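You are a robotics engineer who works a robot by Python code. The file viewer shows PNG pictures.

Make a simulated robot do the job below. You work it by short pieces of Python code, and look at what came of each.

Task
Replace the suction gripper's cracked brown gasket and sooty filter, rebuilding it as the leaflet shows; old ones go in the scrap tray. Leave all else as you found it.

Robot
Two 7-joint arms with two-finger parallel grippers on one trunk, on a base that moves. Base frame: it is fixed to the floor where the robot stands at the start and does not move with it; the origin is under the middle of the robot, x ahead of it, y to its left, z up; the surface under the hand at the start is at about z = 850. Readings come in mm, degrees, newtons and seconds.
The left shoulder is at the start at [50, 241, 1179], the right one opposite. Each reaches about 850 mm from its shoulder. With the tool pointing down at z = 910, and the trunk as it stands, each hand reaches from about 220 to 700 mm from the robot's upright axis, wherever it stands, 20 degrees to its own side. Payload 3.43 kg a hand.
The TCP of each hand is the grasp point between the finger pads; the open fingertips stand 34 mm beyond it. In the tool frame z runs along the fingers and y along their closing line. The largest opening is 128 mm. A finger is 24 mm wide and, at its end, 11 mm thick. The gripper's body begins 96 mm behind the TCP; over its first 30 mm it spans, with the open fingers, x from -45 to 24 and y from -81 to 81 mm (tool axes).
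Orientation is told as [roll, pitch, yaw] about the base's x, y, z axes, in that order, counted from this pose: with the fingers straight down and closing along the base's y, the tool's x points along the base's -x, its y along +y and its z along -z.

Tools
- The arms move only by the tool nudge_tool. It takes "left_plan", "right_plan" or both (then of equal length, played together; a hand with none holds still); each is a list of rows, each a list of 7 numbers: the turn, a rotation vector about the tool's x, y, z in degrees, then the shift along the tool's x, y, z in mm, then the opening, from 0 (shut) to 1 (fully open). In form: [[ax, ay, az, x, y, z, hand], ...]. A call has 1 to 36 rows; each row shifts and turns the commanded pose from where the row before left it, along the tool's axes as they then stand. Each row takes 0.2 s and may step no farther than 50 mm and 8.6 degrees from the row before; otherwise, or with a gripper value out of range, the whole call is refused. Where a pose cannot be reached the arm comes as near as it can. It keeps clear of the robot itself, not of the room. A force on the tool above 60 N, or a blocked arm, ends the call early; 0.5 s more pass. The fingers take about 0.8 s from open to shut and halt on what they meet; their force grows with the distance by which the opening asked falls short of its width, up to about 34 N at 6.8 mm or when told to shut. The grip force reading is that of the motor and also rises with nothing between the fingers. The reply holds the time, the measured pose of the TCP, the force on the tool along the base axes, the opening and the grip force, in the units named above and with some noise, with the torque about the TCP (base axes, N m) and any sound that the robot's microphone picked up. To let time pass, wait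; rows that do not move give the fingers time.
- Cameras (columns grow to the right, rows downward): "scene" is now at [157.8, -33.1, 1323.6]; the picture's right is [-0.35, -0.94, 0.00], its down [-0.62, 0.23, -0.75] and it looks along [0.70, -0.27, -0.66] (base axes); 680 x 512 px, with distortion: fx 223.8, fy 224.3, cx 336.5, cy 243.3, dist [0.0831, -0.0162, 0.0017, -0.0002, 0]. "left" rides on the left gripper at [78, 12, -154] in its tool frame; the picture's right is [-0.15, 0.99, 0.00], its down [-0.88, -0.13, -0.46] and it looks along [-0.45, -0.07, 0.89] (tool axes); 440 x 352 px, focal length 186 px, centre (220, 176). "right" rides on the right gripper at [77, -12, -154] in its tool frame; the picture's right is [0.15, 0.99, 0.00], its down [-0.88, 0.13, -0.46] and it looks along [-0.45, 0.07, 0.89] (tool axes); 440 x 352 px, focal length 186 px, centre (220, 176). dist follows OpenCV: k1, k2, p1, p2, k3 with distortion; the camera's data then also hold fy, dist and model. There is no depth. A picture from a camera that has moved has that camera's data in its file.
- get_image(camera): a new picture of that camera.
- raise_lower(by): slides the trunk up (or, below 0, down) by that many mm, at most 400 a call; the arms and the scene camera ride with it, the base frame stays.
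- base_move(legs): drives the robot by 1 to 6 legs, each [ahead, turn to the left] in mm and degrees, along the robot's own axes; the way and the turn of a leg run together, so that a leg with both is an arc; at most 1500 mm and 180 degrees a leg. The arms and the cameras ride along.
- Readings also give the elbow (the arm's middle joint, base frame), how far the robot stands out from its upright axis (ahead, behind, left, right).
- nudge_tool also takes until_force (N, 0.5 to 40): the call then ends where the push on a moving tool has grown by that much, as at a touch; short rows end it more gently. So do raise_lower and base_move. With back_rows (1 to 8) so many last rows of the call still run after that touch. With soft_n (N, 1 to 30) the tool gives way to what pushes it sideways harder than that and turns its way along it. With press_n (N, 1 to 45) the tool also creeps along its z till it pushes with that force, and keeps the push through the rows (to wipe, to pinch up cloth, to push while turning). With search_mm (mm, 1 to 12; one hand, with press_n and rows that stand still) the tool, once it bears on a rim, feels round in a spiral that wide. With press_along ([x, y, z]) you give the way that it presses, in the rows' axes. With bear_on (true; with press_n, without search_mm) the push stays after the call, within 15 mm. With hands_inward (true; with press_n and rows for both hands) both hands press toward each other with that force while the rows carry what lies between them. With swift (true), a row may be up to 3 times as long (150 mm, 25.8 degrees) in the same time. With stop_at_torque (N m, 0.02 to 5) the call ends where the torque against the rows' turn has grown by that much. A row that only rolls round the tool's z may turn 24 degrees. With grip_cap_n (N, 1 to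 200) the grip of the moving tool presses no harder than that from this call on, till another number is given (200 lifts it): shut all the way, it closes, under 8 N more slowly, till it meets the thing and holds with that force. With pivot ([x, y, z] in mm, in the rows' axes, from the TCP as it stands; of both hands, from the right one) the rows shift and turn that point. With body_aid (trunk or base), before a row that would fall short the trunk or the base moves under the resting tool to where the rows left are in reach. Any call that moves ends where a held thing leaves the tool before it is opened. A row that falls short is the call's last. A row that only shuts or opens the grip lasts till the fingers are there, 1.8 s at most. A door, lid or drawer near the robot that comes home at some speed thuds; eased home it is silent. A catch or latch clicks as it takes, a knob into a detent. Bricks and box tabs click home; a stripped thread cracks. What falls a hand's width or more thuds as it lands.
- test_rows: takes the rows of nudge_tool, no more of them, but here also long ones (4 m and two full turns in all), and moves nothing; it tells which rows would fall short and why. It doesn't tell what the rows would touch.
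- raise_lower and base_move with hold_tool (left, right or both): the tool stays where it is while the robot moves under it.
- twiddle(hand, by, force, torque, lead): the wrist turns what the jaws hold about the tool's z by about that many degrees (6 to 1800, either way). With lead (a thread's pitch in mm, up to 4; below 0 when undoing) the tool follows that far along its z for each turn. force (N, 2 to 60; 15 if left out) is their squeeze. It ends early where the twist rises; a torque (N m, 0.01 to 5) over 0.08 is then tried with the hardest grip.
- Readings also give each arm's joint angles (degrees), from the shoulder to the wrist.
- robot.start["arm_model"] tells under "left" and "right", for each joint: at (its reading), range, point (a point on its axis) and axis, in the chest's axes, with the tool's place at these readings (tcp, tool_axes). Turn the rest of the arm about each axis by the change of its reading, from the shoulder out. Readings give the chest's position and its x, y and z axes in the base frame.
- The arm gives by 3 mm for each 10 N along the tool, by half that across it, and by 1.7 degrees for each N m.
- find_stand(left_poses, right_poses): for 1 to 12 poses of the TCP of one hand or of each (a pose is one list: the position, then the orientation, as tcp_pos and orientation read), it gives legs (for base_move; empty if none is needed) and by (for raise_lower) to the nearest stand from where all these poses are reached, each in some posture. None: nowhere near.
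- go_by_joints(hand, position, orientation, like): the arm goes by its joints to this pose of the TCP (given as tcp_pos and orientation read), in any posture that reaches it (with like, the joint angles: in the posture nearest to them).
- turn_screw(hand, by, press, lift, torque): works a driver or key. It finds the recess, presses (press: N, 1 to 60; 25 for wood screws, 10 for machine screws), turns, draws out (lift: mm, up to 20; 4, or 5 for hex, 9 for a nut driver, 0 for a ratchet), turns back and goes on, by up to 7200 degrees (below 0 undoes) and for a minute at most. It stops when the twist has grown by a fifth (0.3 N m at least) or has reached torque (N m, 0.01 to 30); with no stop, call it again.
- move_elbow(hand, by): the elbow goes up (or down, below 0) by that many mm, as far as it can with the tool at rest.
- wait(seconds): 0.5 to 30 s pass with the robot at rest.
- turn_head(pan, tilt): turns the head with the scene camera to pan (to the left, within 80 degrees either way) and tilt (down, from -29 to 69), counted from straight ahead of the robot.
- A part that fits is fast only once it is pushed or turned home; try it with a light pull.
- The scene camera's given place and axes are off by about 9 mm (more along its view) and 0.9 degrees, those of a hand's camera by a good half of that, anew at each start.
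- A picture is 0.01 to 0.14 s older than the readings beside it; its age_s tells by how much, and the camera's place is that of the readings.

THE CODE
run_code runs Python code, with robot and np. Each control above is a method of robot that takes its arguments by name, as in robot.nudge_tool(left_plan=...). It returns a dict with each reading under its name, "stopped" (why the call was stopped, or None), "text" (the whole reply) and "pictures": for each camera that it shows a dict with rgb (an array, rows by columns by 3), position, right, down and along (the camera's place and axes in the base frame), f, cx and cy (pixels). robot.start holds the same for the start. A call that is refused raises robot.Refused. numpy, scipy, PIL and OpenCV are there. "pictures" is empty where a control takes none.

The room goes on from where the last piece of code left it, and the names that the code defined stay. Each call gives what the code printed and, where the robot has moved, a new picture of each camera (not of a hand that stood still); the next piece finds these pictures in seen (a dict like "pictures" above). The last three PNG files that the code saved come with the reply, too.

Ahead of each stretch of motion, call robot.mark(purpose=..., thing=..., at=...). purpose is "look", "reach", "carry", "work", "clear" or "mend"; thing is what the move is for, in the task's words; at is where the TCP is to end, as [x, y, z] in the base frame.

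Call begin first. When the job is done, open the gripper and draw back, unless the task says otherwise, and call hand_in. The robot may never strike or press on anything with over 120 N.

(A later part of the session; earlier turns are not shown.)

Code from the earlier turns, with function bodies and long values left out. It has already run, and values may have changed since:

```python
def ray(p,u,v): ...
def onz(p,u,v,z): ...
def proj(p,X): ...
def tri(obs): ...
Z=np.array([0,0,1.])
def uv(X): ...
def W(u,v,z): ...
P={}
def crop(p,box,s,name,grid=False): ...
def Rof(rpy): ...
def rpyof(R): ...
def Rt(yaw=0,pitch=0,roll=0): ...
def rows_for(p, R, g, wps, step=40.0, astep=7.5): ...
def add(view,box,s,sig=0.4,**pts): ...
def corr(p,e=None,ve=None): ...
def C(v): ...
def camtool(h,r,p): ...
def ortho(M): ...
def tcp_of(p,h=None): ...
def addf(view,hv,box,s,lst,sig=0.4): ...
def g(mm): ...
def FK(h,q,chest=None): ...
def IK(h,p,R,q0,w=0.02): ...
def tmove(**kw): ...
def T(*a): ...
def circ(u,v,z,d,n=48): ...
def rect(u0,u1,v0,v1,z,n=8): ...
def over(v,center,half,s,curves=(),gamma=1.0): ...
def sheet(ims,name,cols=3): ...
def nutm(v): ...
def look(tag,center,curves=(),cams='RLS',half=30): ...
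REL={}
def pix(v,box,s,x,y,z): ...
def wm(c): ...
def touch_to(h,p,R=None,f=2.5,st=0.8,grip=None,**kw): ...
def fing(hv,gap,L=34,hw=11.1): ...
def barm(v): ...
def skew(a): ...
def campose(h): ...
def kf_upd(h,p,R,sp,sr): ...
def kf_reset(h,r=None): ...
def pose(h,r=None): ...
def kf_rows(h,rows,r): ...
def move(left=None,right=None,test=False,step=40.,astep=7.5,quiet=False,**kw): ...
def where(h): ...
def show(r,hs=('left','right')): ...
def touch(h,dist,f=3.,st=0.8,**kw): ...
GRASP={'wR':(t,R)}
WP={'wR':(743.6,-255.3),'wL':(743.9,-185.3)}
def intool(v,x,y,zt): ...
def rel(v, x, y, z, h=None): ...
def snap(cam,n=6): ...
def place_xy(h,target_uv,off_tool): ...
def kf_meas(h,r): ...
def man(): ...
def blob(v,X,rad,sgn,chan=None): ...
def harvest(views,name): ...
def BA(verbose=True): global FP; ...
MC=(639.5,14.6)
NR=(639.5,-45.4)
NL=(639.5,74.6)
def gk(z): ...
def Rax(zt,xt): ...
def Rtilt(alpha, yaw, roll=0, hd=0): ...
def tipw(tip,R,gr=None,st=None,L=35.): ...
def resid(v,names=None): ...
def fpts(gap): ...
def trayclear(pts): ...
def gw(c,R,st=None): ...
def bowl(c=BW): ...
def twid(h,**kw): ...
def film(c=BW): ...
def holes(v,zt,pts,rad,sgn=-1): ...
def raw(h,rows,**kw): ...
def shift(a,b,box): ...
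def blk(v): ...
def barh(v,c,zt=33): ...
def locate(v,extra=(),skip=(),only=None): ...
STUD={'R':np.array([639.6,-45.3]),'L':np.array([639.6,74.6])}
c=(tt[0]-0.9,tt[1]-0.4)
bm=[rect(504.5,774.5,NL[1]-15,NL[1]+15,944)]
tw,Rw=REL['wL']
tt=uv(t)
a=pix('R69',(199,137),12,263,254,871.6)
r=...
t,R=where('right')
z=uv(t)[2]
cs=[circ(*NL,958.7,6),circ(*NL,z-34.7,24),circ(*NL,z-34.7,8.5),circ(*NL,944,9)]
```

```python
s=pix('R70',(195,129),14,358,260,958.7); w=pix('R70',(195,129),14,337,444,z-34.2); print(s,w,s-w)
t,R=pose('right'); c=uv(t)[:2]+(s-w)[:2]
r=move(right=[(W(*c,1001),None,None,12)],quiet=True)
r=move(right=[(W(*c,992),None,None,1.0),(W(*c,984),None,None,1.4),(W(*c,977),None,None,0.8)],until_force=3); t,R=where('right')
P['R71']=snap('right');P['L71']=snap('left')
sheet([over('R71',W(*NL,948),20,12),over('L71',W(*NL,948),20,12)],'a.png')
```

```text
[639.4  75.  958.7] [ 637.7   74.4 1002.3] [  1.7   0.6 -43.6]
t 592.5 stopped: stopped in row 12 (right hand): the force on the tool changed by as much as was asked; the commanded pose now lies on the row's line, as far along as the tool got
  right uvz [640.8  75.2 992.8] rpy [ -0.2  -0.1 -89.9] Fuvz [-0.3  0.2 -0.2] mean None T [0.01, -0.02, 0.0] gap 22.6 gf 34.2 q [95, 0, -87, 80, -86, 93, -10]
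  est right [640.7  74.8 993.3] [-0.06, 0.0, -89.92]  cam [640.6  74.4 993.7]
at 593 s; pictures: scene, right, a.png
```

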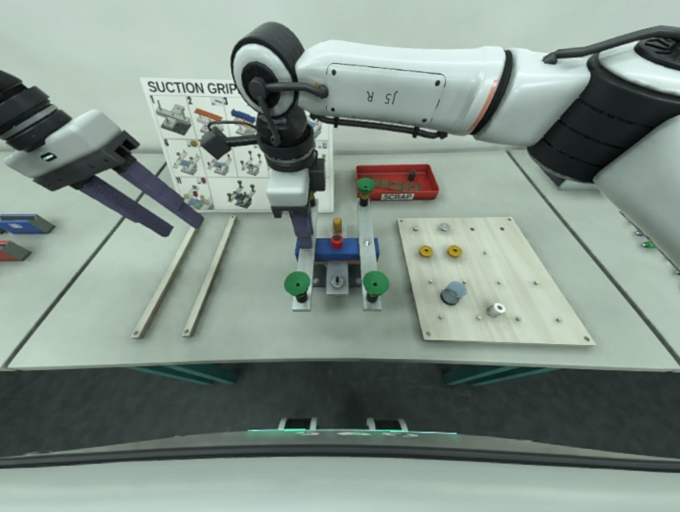

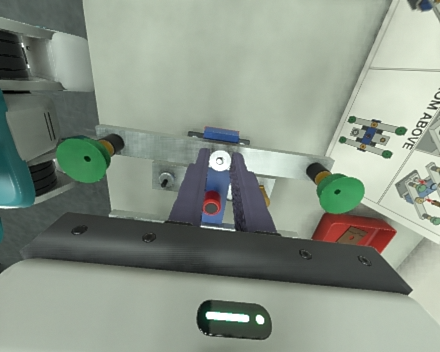

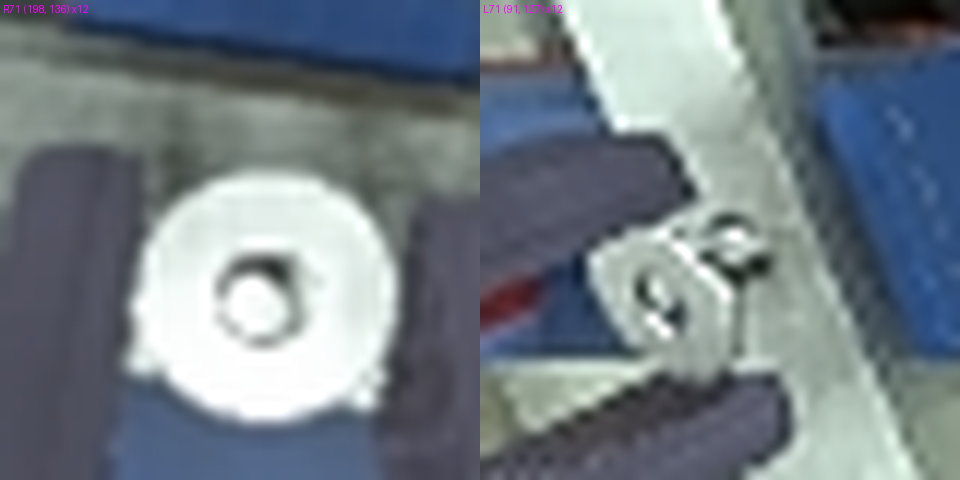

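```python
t,R=pose('right'); tt=uv(t); c=tt[:2]+[-0.7,-0.35]
r=move(right=[(W(*c,tt[2]),None,None),(W(*c,990),None,None,0.9),(W(*c,984),None,None,1.3),(W(*c,977),None,None,0.8)],until_force=3.5); t,R=where('right')
P['R72']=snap('right');P['L72']=snap('left')
sheet([over('R72',W(*NL,948),20,12),over('L72',W(*NL,948),20,12)],'a.png')
```

```text
t 594.0 stopped: stopped in row 5 (right hand): the force on the tool changed by as much as was asked; the commanded pose now lies on the row's line, as far along as the tool got
  right uvz [639.7  75.  992.7] rpy [ -0.2  -0.1 -89.9] Fuvz [ 0.6  0.4 -0.1] mean None T [-0.0, 0.01, -0.01] gap 22.6 gf 34.6 q [95, 0, -87, 81, -86, 93, -9]
  est right [640.   74.8 992.9] [-0.08, -0.0, -89.9]  cam [640.   75.2 993.1]
at 594 s; pictures: scene, a.png
```

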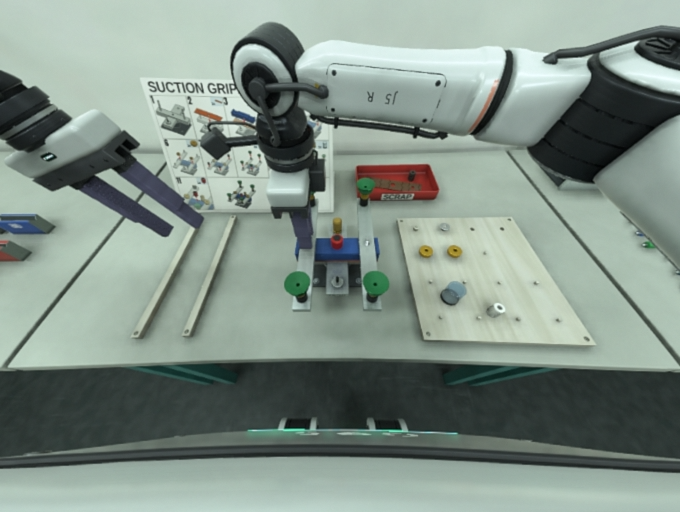

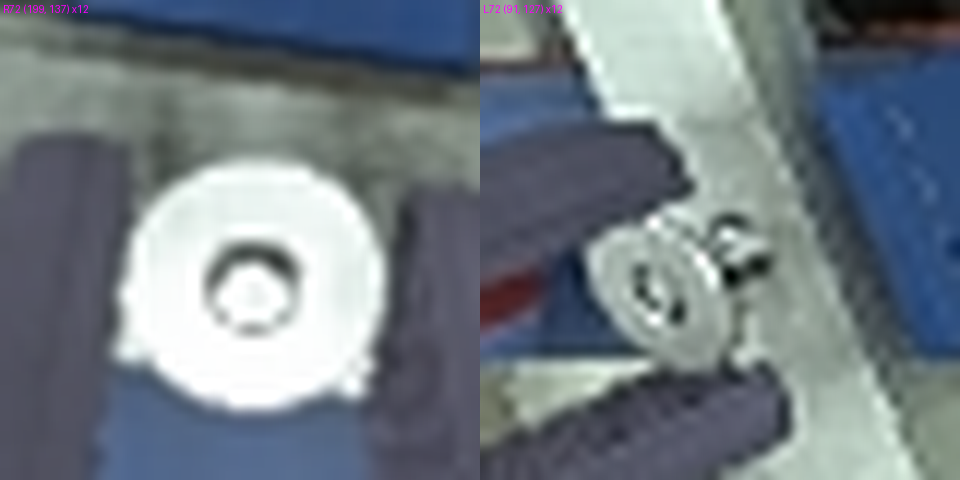

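```python
r=raw('right',[[0,0,0,-0.3,0,0],[0,0,0,-0.3,0,0],[0]*6,[0]*6,[0]*6],press_n=3.5)
P['R73']=snap('right');P['L73']=snap('left')
sheet([over('R73',W(*NL,948),20,12),over('L73',W(*NL,948),20,12)],'a.png')
```

```text
t 595.3 stopped: None
  right uvz [638.6  73.4 986.5] rpy [ -0.2  -0.1 -89.9] Fuvz [ 0.2  0.8 -0.2] mean [-0.1  0.1  0.2] T [0.0, 0.0, 0.0] gap 22.6 gf 34.0 q [94, 0, -88, 81, -86, 93, -9]
  est right [639.6  73.9 986.3] [-0.08, -0.01, -89.89]  cam [639.4  73.6 986.1]
at 595 s; pictures: scene, right, a.png
```

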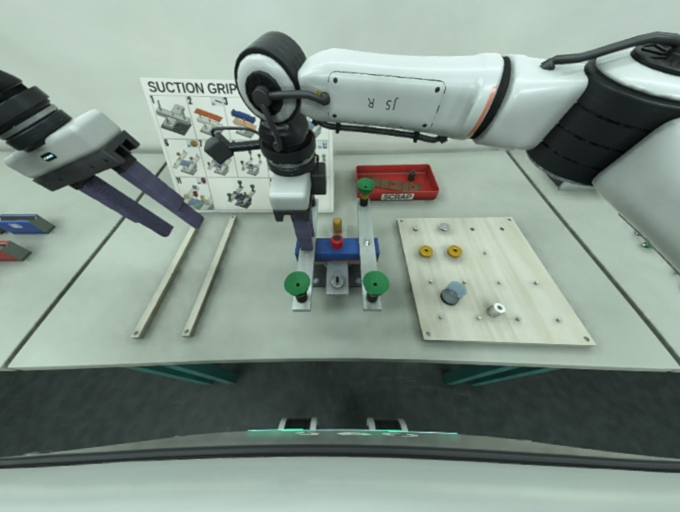

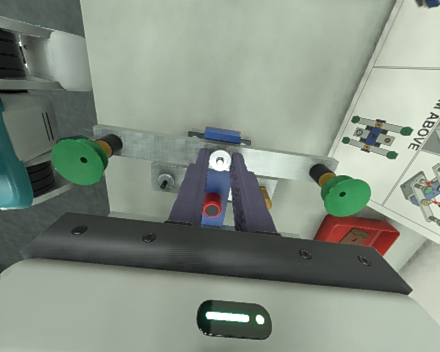

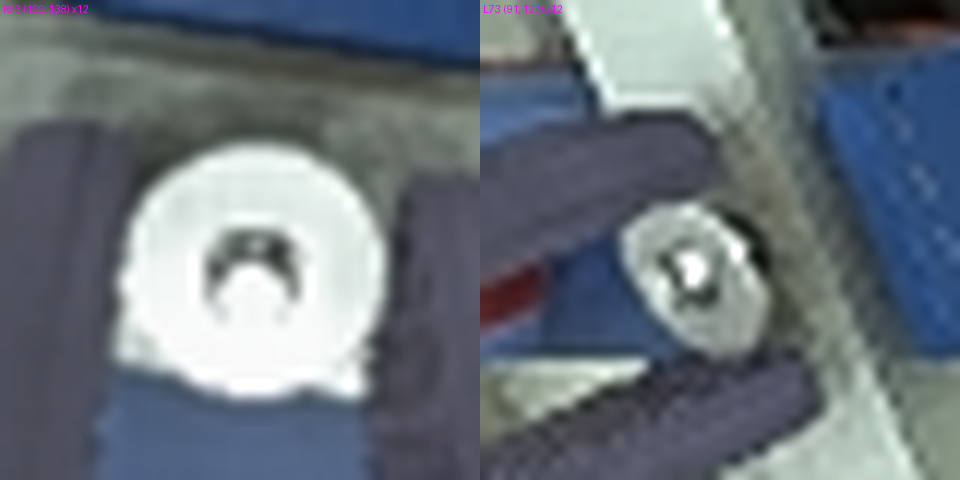

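```python
r=touch('right',9,f=3.5,st=0.9); t,R=pose('right')
assert t[2]<983
robot.mark(purpose="clear",thing="left washer",at=(t+40*Z).tolist())
r=move(right=[(None,None,g(34))],quiet=True)
P['R74']=snap('right');P['L74']=snap('left')
tw,Rw=REL['wR']
robot.mark(purpose="reach",thing="right washer",at=tw.tolist())
r=tmove(right=[(t+24*Z,None,None,12),(W(639.6,58,1024),None,None,25),(W(645,-100,1022),None,None),(W(695,-195,990),Rw,None),(W(742,-252,945),Rw,None),(tw+22*Z,Rw,None,20),(tw+6*Z,Rw,None,8)]); t,R=where('right'); tt=uv(t)
P['R75']=snap('right');P['L75']=snap('left')
sheet([over('R74',W(*NL,948),20,12),over('L75',W(*NL,948),20,12),over('R75',W(*WP['wR'],872),20,12,[circ(tt[0],tt[1],871.6,24)])],'a.png')
```

```text
t 597.8 stopped: stopped in row 10 (right hand): the force on the tool changed by as much as was asked; the commanded pose now lies on the row's line, as far along as the tool got
  right uvz [640.4  74.7 980.4] rpy [ -0.1  -0.1 -89.9] Fuvz [ 0.  -0.7  0.3] mean None T [-0.01, 0.01, 0.03] gap 22.6 gf 34.5 q [94, 0, -88, 81, -87, 92, -9]
  est right [639.8  74.  980.9] [-0.08, -0.01, -89.88]  cam [639.7  73.6 981.2]
16 rows; every row is in reach
t 602.0 stopped: None
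  right uvz [ 745.  -257.   912.6] rpy [ -0.2  -0.1 -89.9] Fuvz [-0.2  0.3 -0.8] mean None T [0.04, 0.0, -0.04] gap 34.0 gf 0.0 q [84, 43, -88, 83, -94, 88, -50]
  est right [ 744.7 -256.   913. ] [-0.03, -0.14, -89.92]  cam [ 744.6 -256.8  912.6]
at 602 s; pictures: scene, right, a.png
```

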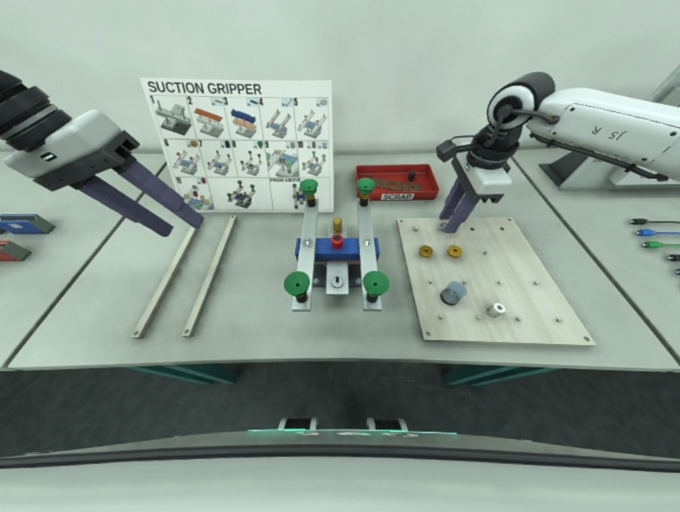

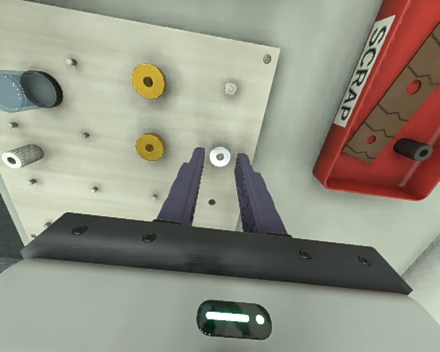

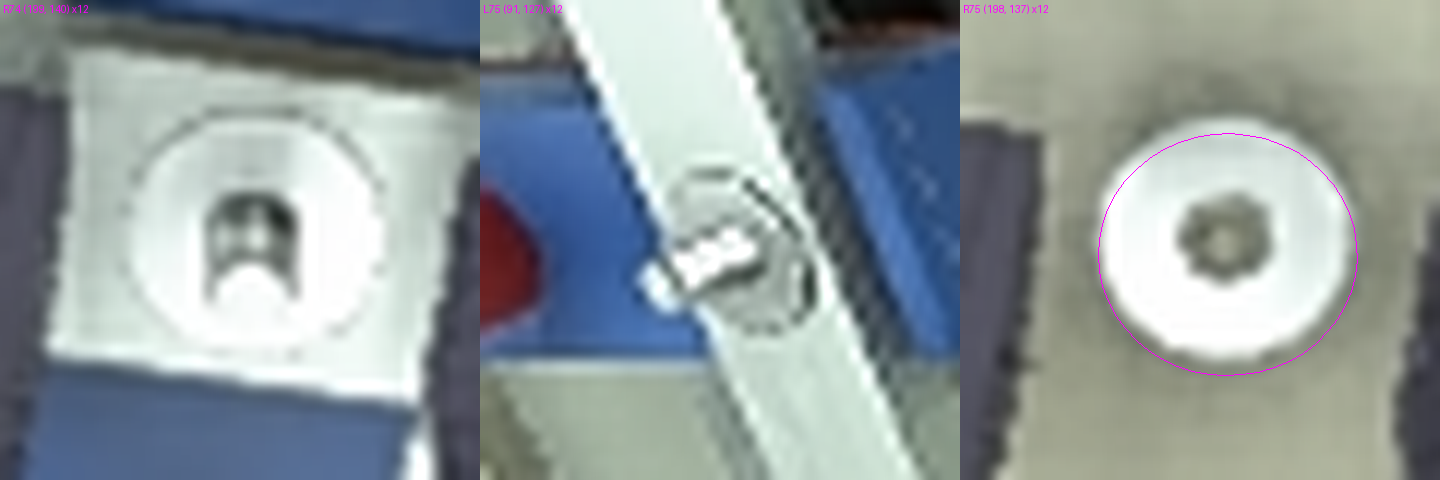

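```python
a=pix('R75',(198,137),12,265,238,871.6); print(a)
r=move(right=[(W(a[0],a[1],906.5),Rt(-90),g(32),3.6)],quiet=True)
r=move(right=[(None,None,g(12))]); t,R=where('right')
assert 19<r['right_finger_gap']<25
robot.mark(purpose="carry",thing="right washer",at=W(*NR,981).tolist())
r=tmove(right=[(t+10*Z,None,None,5),(W(720,-235,960),None,None,30),(W(655,-140,1012),None,None),(W(640,-58,1020),None,None),(W(639.7,-46,1012),None,None,12),(W(639.7,-45.8,997.5),Rt(-90),None,5)]); t,R=where('right')
P['R76']=snap('right',10);P['L76']=snap('left')
z=uv(t)[2]
(tt_,RR),e=locate('R76',skip=('red',)); print(uv(tt_))
cs=[circ(*NR,958.7,6),circ(*NR,z-34.2,8.5)]
sheet([over('R76',W(*NR,960),16,20,gamma=1.5),over('R76',W(*NR,960),16,20,cs,gamma=1.5)],'a.png')
```

```text
[ 744.2 -254.1  871.6]
t 603.6 stopped: None
  right uvz [ 744.1 -254.3  906.3] rpy [ -0.2  -0.1 -89.9] Fuvz [0.2 0.5 0.5] mean [-0.2 -0.   0. ] T [0.0, 0.02, 0.01] gap 21.2 gf 31.4 q [84, 43, -88, 83, -94, 87, -50]
  est right [ 744.2 -254.1  906.5] [-0.02, -0.02, -89.98]  cam [ 744.1 -254.   906.6]
16 rows; every row is in reach
t 607.1 stopped: None
  right uvz [638.7 -44.5 996.7] rpy [ -0.2  -0.1 -89.9] Fuvz [-0.2  0.  -0.1] mean None T [0.01, 0.01, -0.01] gap 21.2 gf 30.6 q [94, 22, -86, 99, -85, 95, -12]
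  est right [639.4 -45.7 997.4] [-0.03, -0.02, -89.97]  cam [638.6 -46.  997.4]
  locate R76 [0.36, -0.4, -0.99, 0.03, 0.04, -0.04] [('sFL', [-0.2, -0.3]), ('sBL', [-0.2, 0.1]), ('kFL', [0.2, 0.1]), ('kFR', [0.5, 0.2]), ('kBL', [-0.2, 0.0]), ('kBR', [-0.3, -0.1])]
[639.8 -44.8 998. ]
at 607 s; pictures: scene, right, a.png
```

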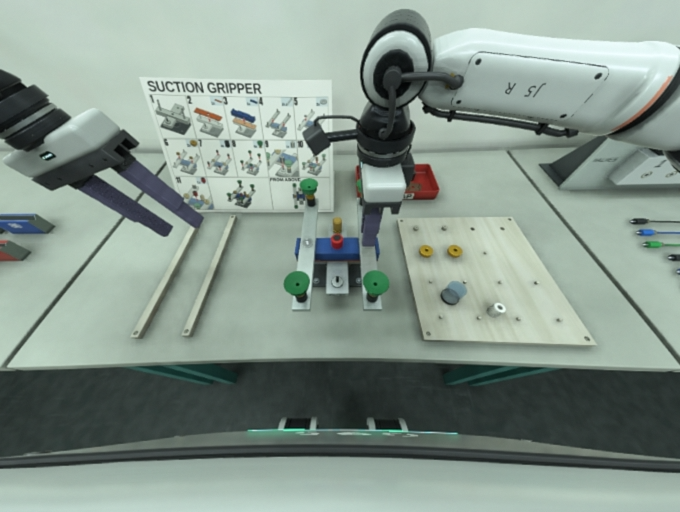

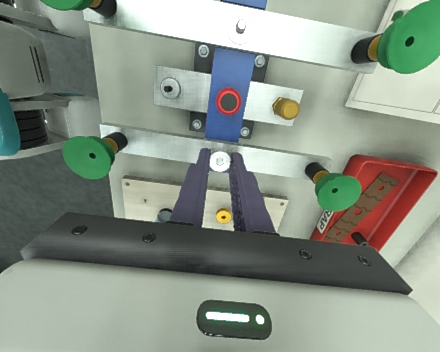

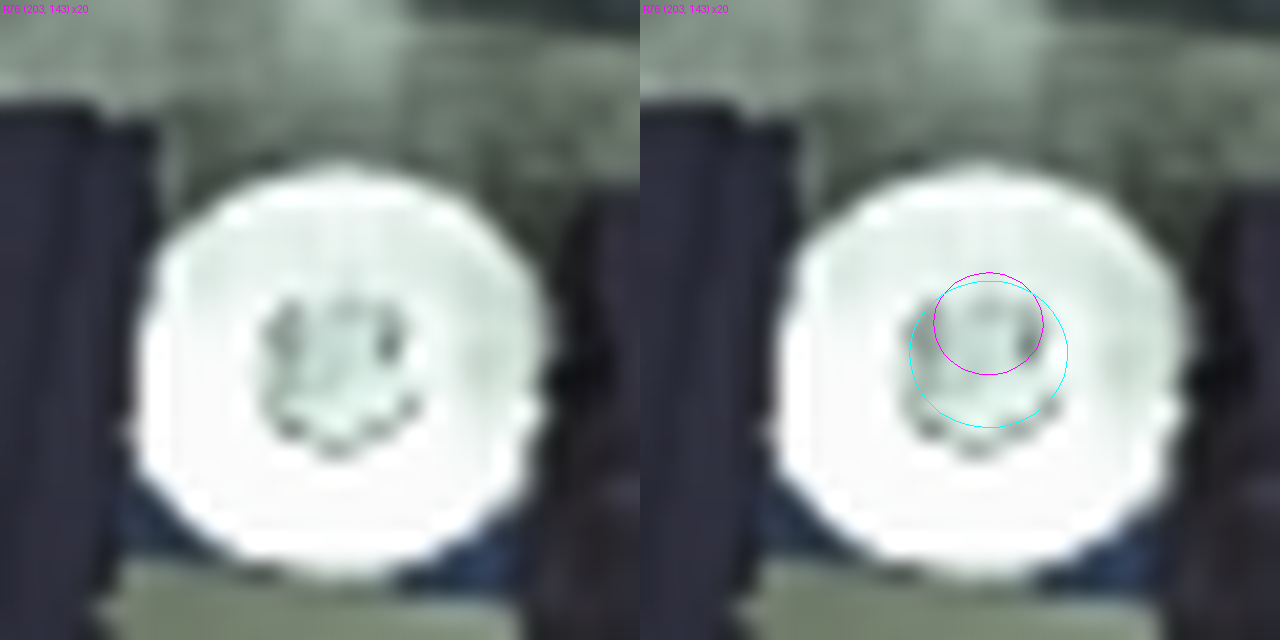

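```python
t,R=pose('right'); c=uv(t)[:2]
r=move(right=[(W(*c,990),None,None,1.0),(W(*c,984),None,None,1.5),(W(*c,977),None,None,0.8)],until_force=3.5); t,R=where('right')
P['R77']=snap('right');P['L77']=snap('left')
sheet([over('R77',W(*NR,948),20,12,gamma=1.5),over('L77',W(*NR,948),20,12)],'a.png')
```

```text
t 611.4 stopped: stopped in row 19 (right hand): the force on the tool changed by as much as was asked; the commanded pose now lies on the row's line, as far along as the tool got
  right uvz [638.6 -45.1 980.6] rpy [ -0.2  -0.1 -89.9] Fuvz [ 0.2 -0.4  0.8] mean None T [-0.02, -0.06, -0.02] gap 21.2 gf 31.1 q [93, 22, -87, 100, -87, 94, -12]
  est right [639.1 -45.4 980.8] [-0.06, -0.03, -89.95]  cam [638.8 -44.9 981. ]
at 611 s; pictures: scene, right, a.png
```

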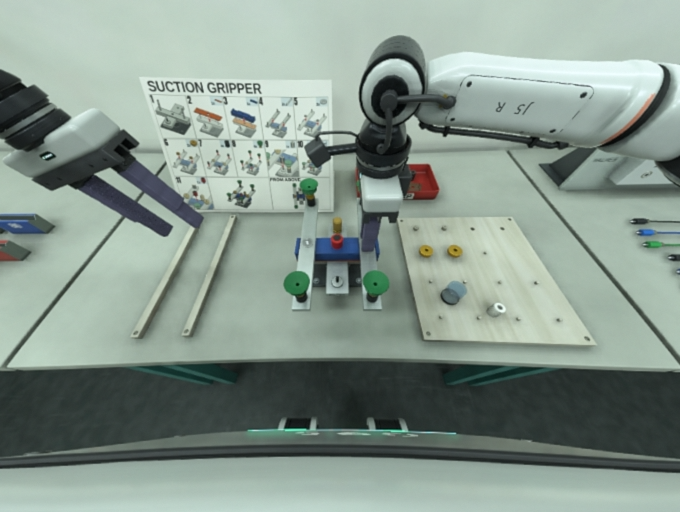

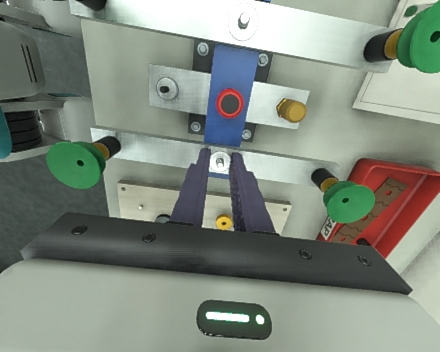

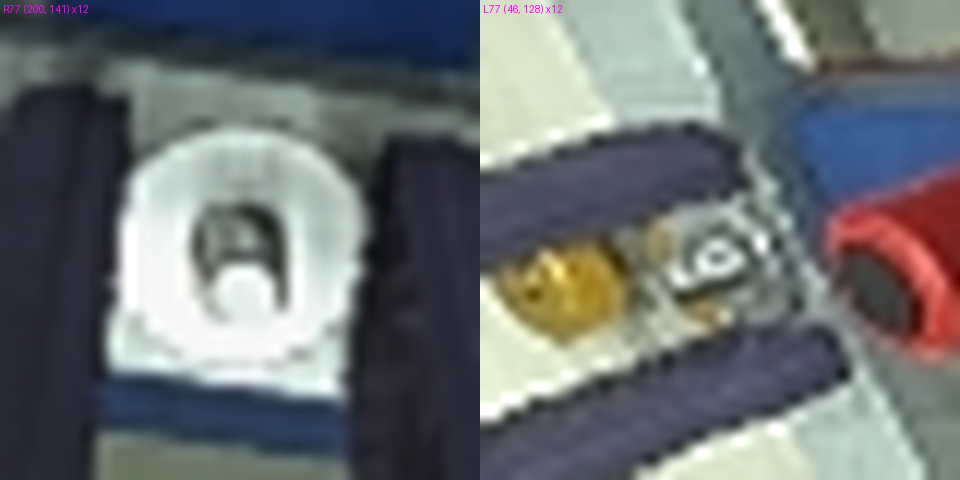

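```python
t,R=pose('right')
robot.mark(purpose="clear",thing="right washer",at=(t+35*Z).tolist())
r=move(right=[(None,None,g(34))],quiet=True)
P['R78']=snap('right')
tn,Rn=REL['nutR']; c=uv(tn)[:2]
robot.mark(purpose="reach",thing="right thumb nut",at=W(*c,902).tolist())
r=tmove(right=[(t+24*Z,None,g(38),12),(W(640,-62,1016),None,g(42),20),(W(655,-170,1000),Rt(-90),g(42)),(W(*c,945),None,None),(W(*c,918),None,None,14)]); t,R=where('right'); tt=uv(t)
P['R79']=snap('right');P['L79']=snap('left');P['S79']=snap('scene')
def yellow(v,X,rad=15):
    # centre of the nut's dark bore
    return blob(v,X,4,-1,0)
sheet([over('R78',W(*NR,948),20,12,gamma=1.5),over('L79',W(*NR,948),20,12),over('R79',W(*c,877),20,12,[circ(tt[0],tt[1],877,29),circ(tt[0],tt[1],877,8)])],'a.png')
```

```text
11 rows; every row is in reach
t 615.1 stopped: None
  right uvz [ 668.1 -254.5  917.7] rpy [ -0.2  -0.1 -89.9] Fuvz [ 1.1 -0.1  0. ] mean None T [-0.03, 0.02, 0.0] gap 42.4 gf 0.0 q [85, 53, -89, 104, -94, 88, -39]
  est right [ 668.5 -254.3  918.1] [-0.03, -0.01, -89.96]  cam [ 669.7 -254.2  918.5]
at 615 s; pictures: scene, right, a.png
```

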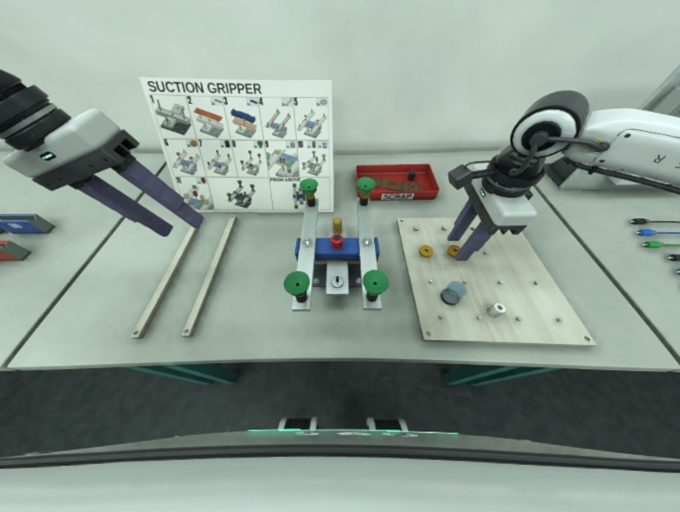

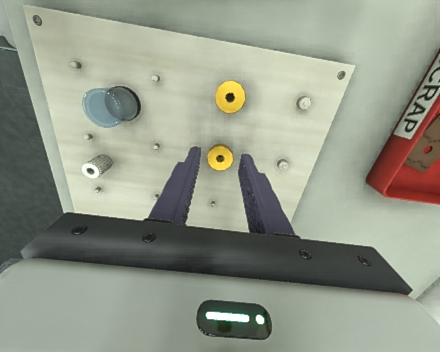

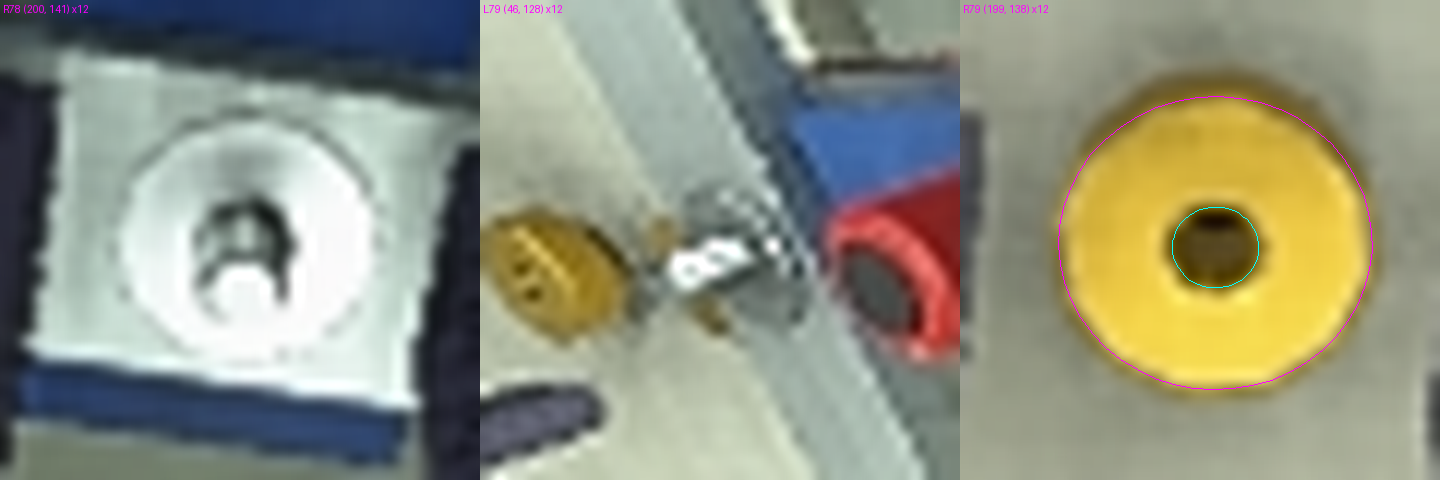

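```python
a=pix('R79',(199,138),12,255,250,877); print(a)
r=move(right=[(W(a[0],a[1],902),Rt(-90),g(39),8)],quiet=True)
r=move(right=[(None,None,g(24))]); t,R=where('right'); GRASP['nutR']=(t,R)
assert 27<r['right_finger_gap']<32
robot.mark(purpose="carry",thing="right thumb nut",at=W(*NR,993).tolist())
r=tmove(right=[(t+12*Z,None,None,6),(W(663,-235,965),None,None,30),(W(648,-140,1018),None,None),(W(640,-58,1026),None,None),(W(639.6,-46,1017),None,None,12),(W(639.6,-45.8,1003),Rt(-90),None,5)]); t,R=where('right')
P['R80']=snap('right',10);P['L80']=snap('left')
(tt_,RR),e=locate('R80',skip=('red',)); print(uv(tt_))
zt=uv(GRASP['nutR'][0])[2]-877
h=holes('R80',zt,(0,),4.3)[0]; hw=uv(tt_+RR@h); print(h,hw,'corr',STUD['R']-hw[:2])
z=uv(t)[2]
sheet([over('R80',W(*NR,z-zt),20,12,[circ(*NR,z-zt,29),circ(*NR,z-zt,8.5)]),over('L80',W(*NR,960),20,12)],'a.png')
```

```text
[ 668.5 -254.5  877. ]
t 617.7 stopped: None
  right uvz [ 668.5 -254.5  903. ] rpy [  0.2   0.  -90.4] Fuvz [ 1.   0.3 -0.5] mean [-0.1  0.1  0. ] T [0.01, 0.02, -0.02] gap 29.3 gf 20.8 q [83, 53, -90, 104, -95, 86, -39]
  est right [ 668.5 -254.7  902.3] [0.08, -0.01, -89.98]  cam [ 669.5 -254.   902.4]
15 rows; every row is in reach
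t 621.0 stopped: None
  right uvz [ 640.2  -45.2 1001.7] rpy [  0.1  -0.1 -90.4] Fuvz [ 0.5  0.  -0.8] mean None T [-0.03, -0.02, 0.0] gap 29.3 gf 20.6 q [95, 22, -85, 99, -85, 96, -12]
  est right [ 639.9  -45.7 1002.7] [0.03, -0.03, -90.08]  cam [ 640.6  -45.7 1002.6]
  locate R80 [0.64, -0.22, -0.95, 0.02, -0.0, 0.1] [('sFL', [0.3, 0.1]), ('sBL', [0.1, -0.1]), ('kFL', [-0.2, 0.1]), ('kFR', [0.3, 0.3]), ('kBL', [-0.3, -0.1]), ('kBR', [-0.2, -0.1])]
[ 640.4  -44.9 1003.5]
[-1.4 -0.3 25.3] [640.1 -46.3 978.2] corr [-0.5  1. ]
at 621 s; pictures: scene, right, a.png
```

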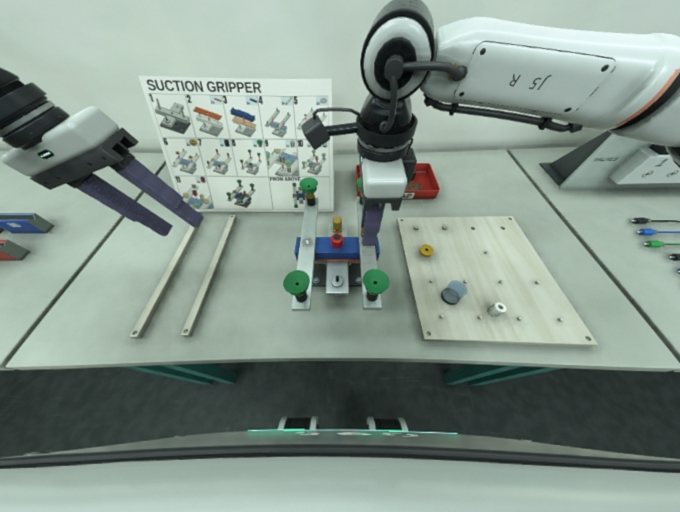

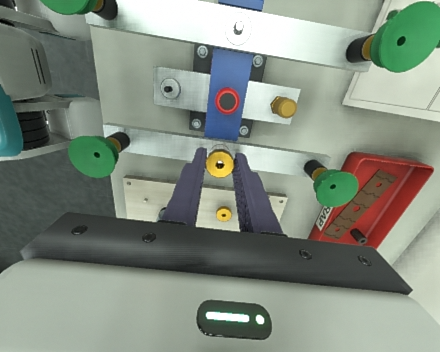

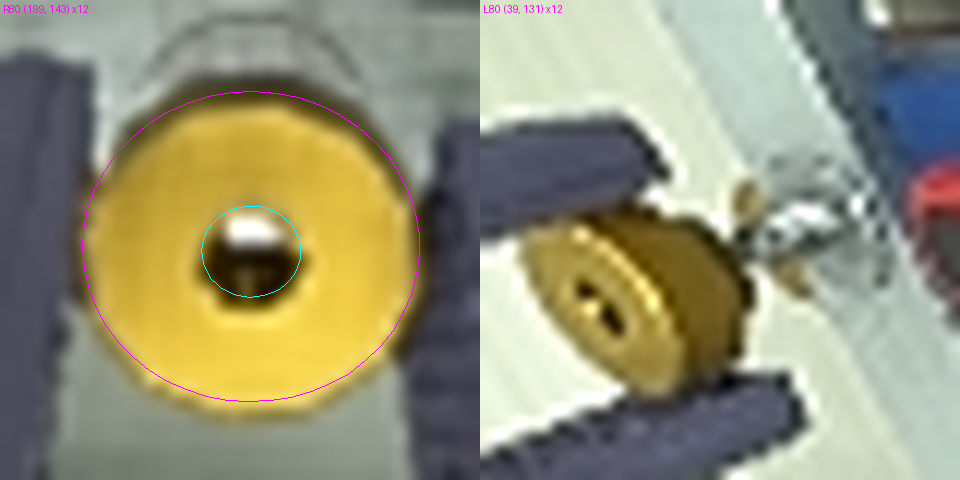

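```python
h=intool('R80',199+251/12-.5,143+259/12-.5,zt); hw=uv(tt_+RR@h); d=STUD['R']-hw[:2]; print(h,hw,d)
t,R=pose('right'); c=uv(t)[:2]+d
r=move(right=[(W(*c,1001.5),None,None),(W(*c,988),None,None,0.9)],until_force=3); t,R=where('right')
P['R81']=snap('right');P['L81']=snap('left')
sheet([over('R81',W(*NR,968),20,12),over('L81',W(*NR,960),20,12)],'a.png')
```

```text
[-0.4 -0.4 25.3] [640.1 -45.3 978.2] [-0.5 -0. ]
t 624.7 stopped: stopped in row 16 (right hand): the force on the tool changed by as much as was asked; the commanded pose now lies on the row's line, as far along as the tool got
  right uvz [640.8 -44.6 991.4] rpy [  0.2   0.  -90.4] Fuvz [-0.7  1.7  0.7] mean None T [-0.04, -0.02, 0.0] gap 29.3 gf 20.4 q [94, 22, -86, 100, -86, 95, -12]
  est right [639.6 -45.4 991.2] [0.06, -0.02, -90.14]  cam [639.3 -45.3 991.1]
at 625 s; pictures: scene, right, a.png
```

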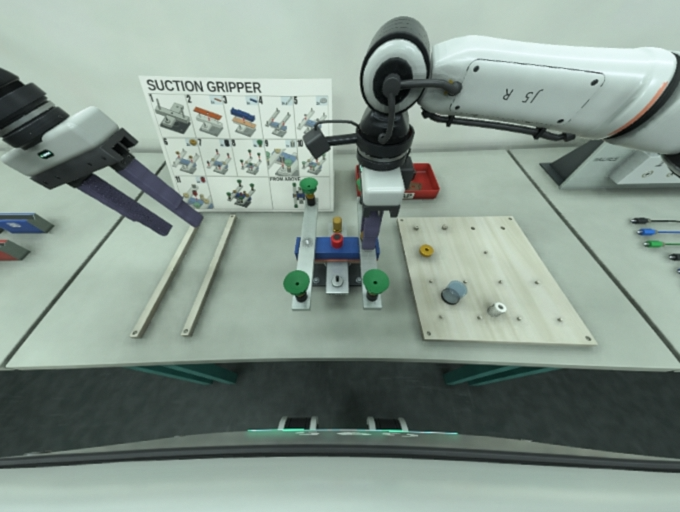

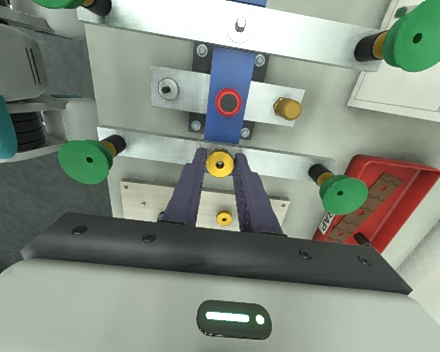

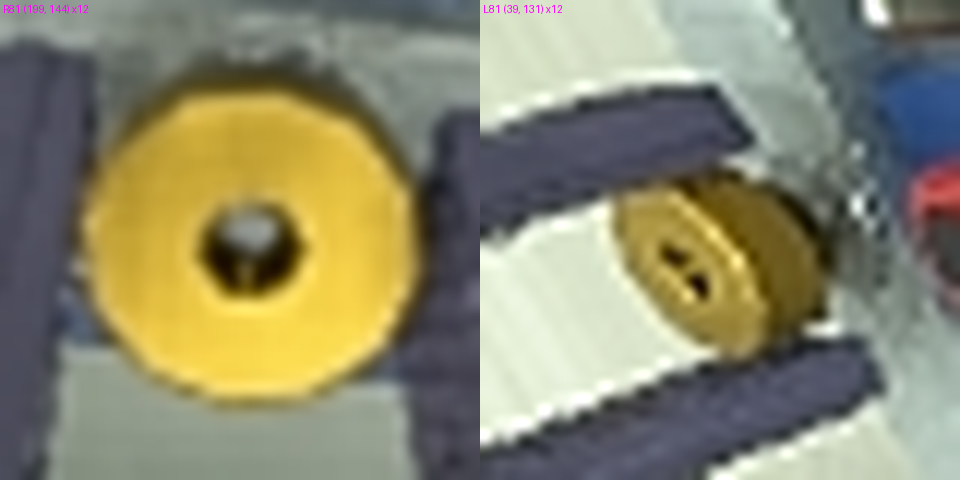

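```python
robot.mark(purpose="work",thing="right thumb nut",at=W(*NR,986).tolist())
r=twid('right',by=1800,force=15,torque=0.5,lead=1.25)
P['R82']=snap('right');P['L82']=snap('left');P['S82']=snap('scene')
def nm(c): return [circ(*c,961.7,29),circ(*c,966.7,29)]
sheet([over('R82',W(*NR,962),20,12,nm(NR)),over('L82',W(*NR,960),20,12,nm(NR)),over('S82',W(*NR,960),15,16,nm(NR))],'a.png')
```

```text
t 684.9 stopped: None
  right uvz [639.4 -45.2 987.2] rpy [  0.6   0.3 109.2] Fuvz [-0.6  0.6  0.7] mean [-0.1 -0.2  0.1] T [-0.03, 0.02, 0.02] gap 45.3 gf 0.2 q [88, 21, -79, 99, -90, 100, 149]
  | fingers rolled: 1060.0
  | strokes: 7
  est right [639.8 -45.4 988.1] [0.57, 0.33, 109.17]  cam [640.1 -45.5 988.7]
at 685 s; pictures: scene, right, a.png
```

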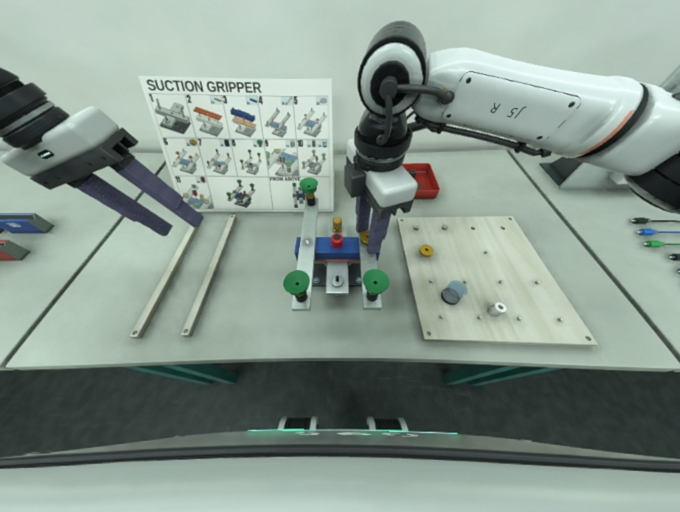

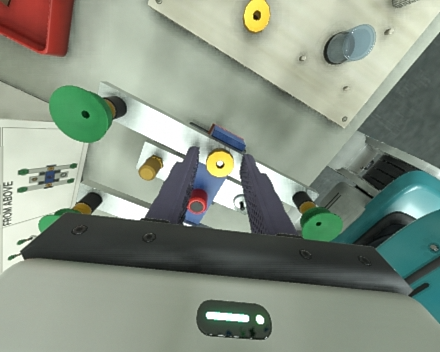

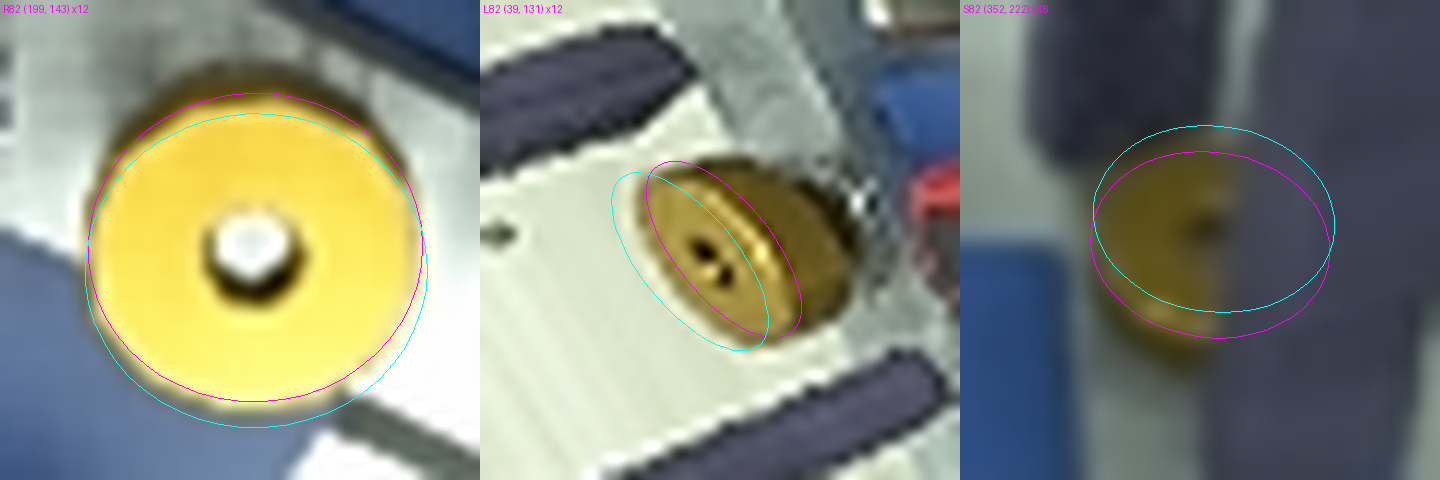

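```python
r=twid('right',by=1080,force=15,torque=0.5,lead=1.25)
P['R83']=snap('right');P['L83']=snap('left');P['S83']=snap('scene')
sheet([over('R83',W(*NR,962),20,12,nm(NR)),over('L83',W(*NR,960),20,12,nm(NR)),over('S83',W(*NR,960),15,16,nm(NR))],'a.png')
```

```text
t 732.1 stopped: the twist at the wrist rose to the torque asked for
  right uvz [638.6 -45.8 986.4] rpy [  0.2  -0.6 178.3] Fuvz [ 0.  -0.4 -0.2] mean [-0. -0.  0.] T [0.0, -0.05, 0.01] gap 46.1 gf 0.1 q [87, 21, -78, 99, -91, 101, 80]
  | fingers rolled: 462.0
  | strokes: 5
  | stopped: the twist at the wrist rose to the torque asked for
  est right [639.3 -45.3 986.7] [0.16, -0.6, 178.28]  cam [639.8 -45.  986.9]
at 732 s; pictures: scene, right, a.png
```

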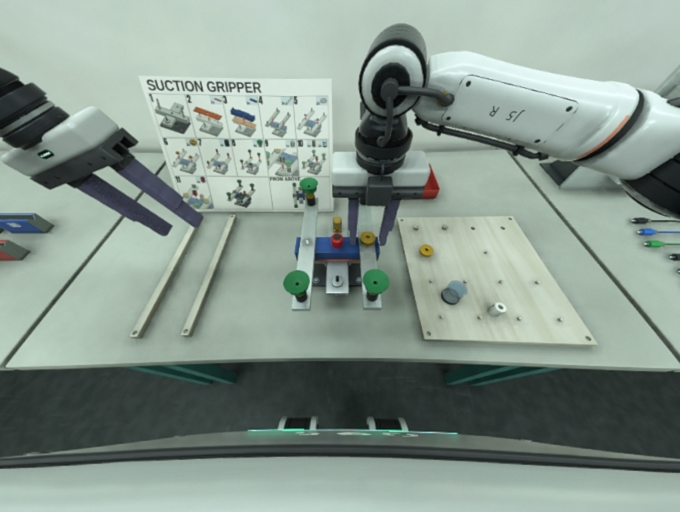

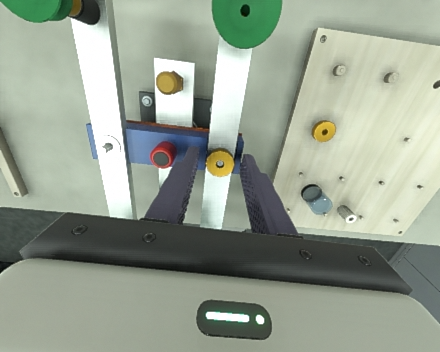

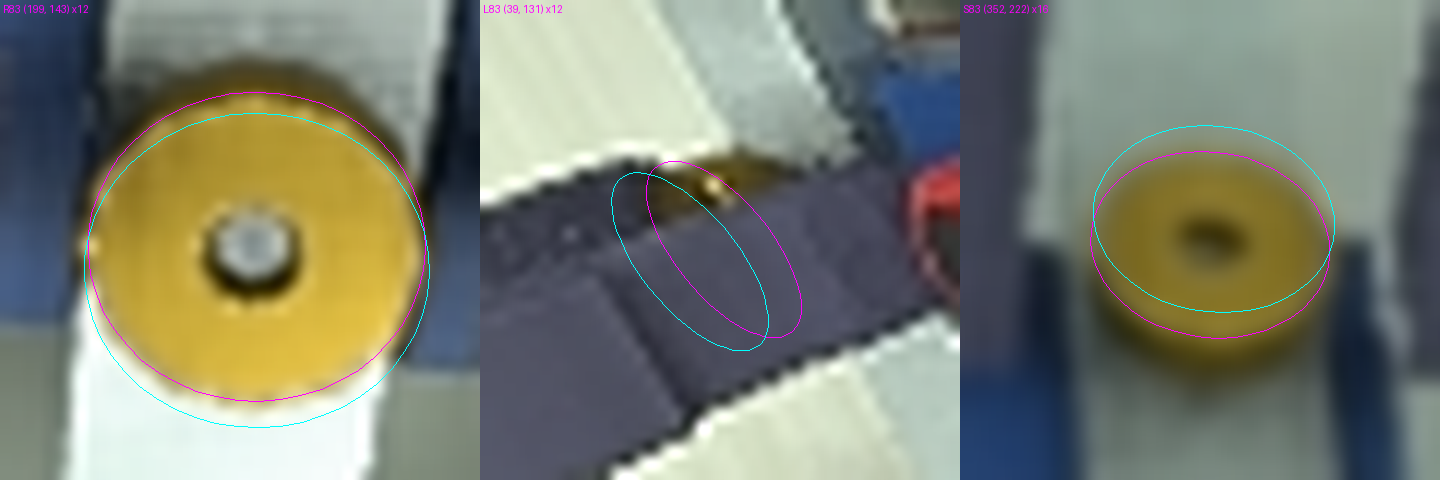

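```python
t,R=pose('right')
tn,Rn=REL['nutL']; c=uv(tn)[:2]
robot.mark(purpose="clear",thing="right thumb nut",at=(t+30*Z).tolist())
r=move(right=[(t+24*Z,None,None,12)],quiet=True)
robot.mark(purpose="reach",thing="left thumb nut",at=W(*c,902).tolist())
r=tmove(right=[(W(641,-65,1020),Rt(-165),g(42),20),(W(658,-160,995),Rt(-120),g(42)),(W(*c,945),Rt(-90),None),(W(*c,918),None,None,14)]); t,R=where('right'); tt=uv(t)
P['R84']=snap('right');P['L84']=snap('left');P['S84']=snap('scene')
sheet([over('S84',W(*NR,960),15,16,nm(NR)),over('L84',W(*NR,960),20,12,nm(NR)),over('R84',W(*c,877),20,12,[circ(tt[0],tt[1],877,29),circ(tt[0],tt[1],877,8)])],'a.png')
```

```text
16 rows; every row is in reach
t 736.5 stopped: None
  right uvz [ 668.8 -190.1  916.8] rpy [  0.    0.2 -90.1] Fuvz [-0.2  0.4 -0.1] mean None T [0.04, 0.01, 0.0] gap 42.0 gf 0.1 q [80, 44, -82, 104, -97, 93, -31]
  est right [ 668.3 -190.2  917.3] [-0.01, 0.09, -90.01]  cam [ 668.2 -190.4  916.3]
at 737 s; pictures: scene, right, a.png
```

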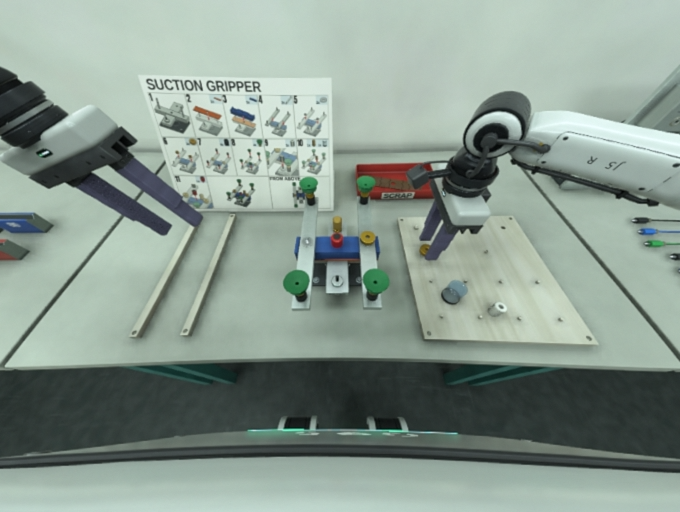

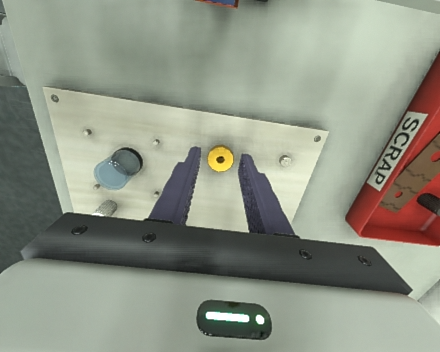

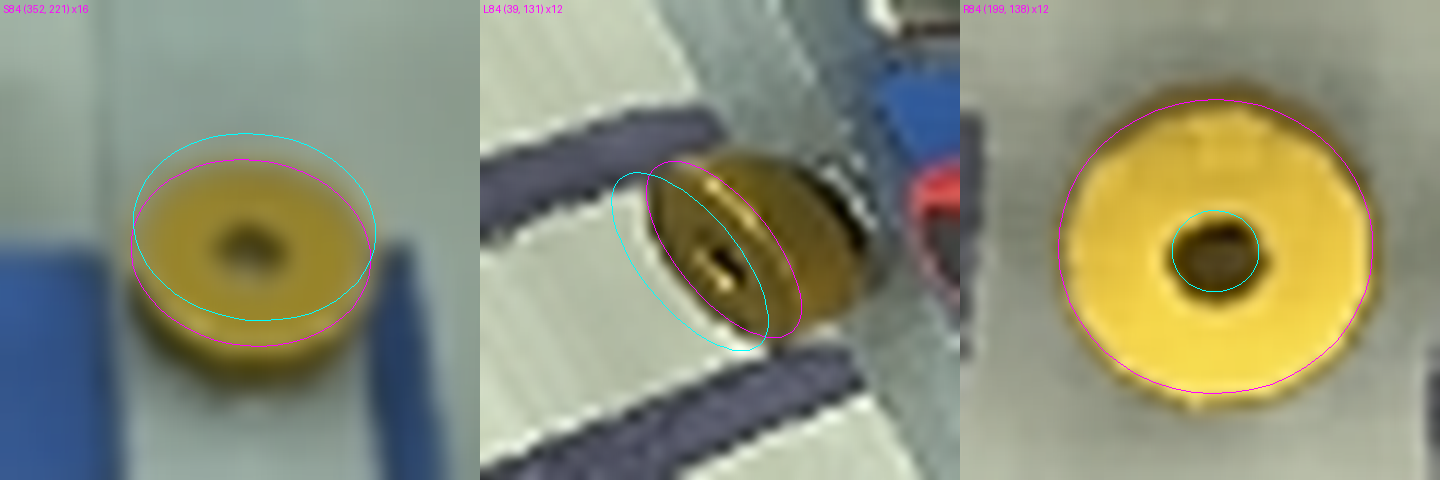

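```python
a=pix('R84',(199,138),12,257,260,877); print(a)
r=move(right=[(W(a[0],a[1],902),Rt(-90),g(39),8)],quiet=True)
r=move(right=[(None,None,g(24))]); t,R=where('right'); GRASP['nutL']=(t,R)
assert 27<r['right_finger_gap']<32
robot.mark(purpose="carry",thing="left thumb nut",at=W(*NL,992).tolist())
r=tmove(right=[(t+12*Z,None,None,6),(W(663,-175,970),None,None,30),(W(645,-110,1025),None,None),(W(640,58,1028),None,None),(W(639.7,73,1018),None,None,12),(W(639.7,74.2,1003),Rt(-90),None,5)]); t,R=where('right')
P['R85']=snap('right',10);P['L85']=snap('left',10)
zt=uv(GRASP['nutL'][0])[2]-877; z=uv(t)[2]
def nh(c,z): return [circ(*c,z,29),circ(*c,z,8.5),circ(*c,946,24),circ(*c,958.7,6.5)]
sheet([over('R85',W(*NL,z-zt),22,14),over('R85',W(*NL,z-zt),22,14,nh(NL,z-zt)),over('R80',W(*NR,978),22,14,nh(NR,1002.7-25.3)),over('L85',W(*NL,962),22,14,nh(NL,z-zt))],'a.png',2)
```

```text
[ 668.5 -191.   877. ]
t 739.1 stopped: None
  right uvz [ 669.4 -191.7  901.8] rpy [  0.1   0.2 -90.1] Fuvz [-0.5  0.6 -0.2] mean [ 0.  -0.1 -0. ] T [-0.01, 0.05, -0.03] gap 29.2 gf 21.0 q [78, 44, -83, 103, -98, 91, -31]
  est right [ 668.6 -191.3  901.9] [0.01, 0.05, -89.99]  cam [ 668.1 -192.9  901.5]
18 rows; every row is in reach
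t 743.0 stopped: None
  right uvz [ 639.5   76.1 1002.1] rpy [  0.    0.2 -90.1] Fuvz [-0.3  0.4 -0.4] mean None T [0.01, 0.02, -0.02] gap 29.2 gf 20.4 q [94, 0, -84, 80, -87, 96, -9]
  est right [ 639.8   74.6 1002.9] [-0.01, 0.03, -90.0]  cam [ 640.1   75.8 1002.2]
at 743 s; pictures: scene, right, a.png
```

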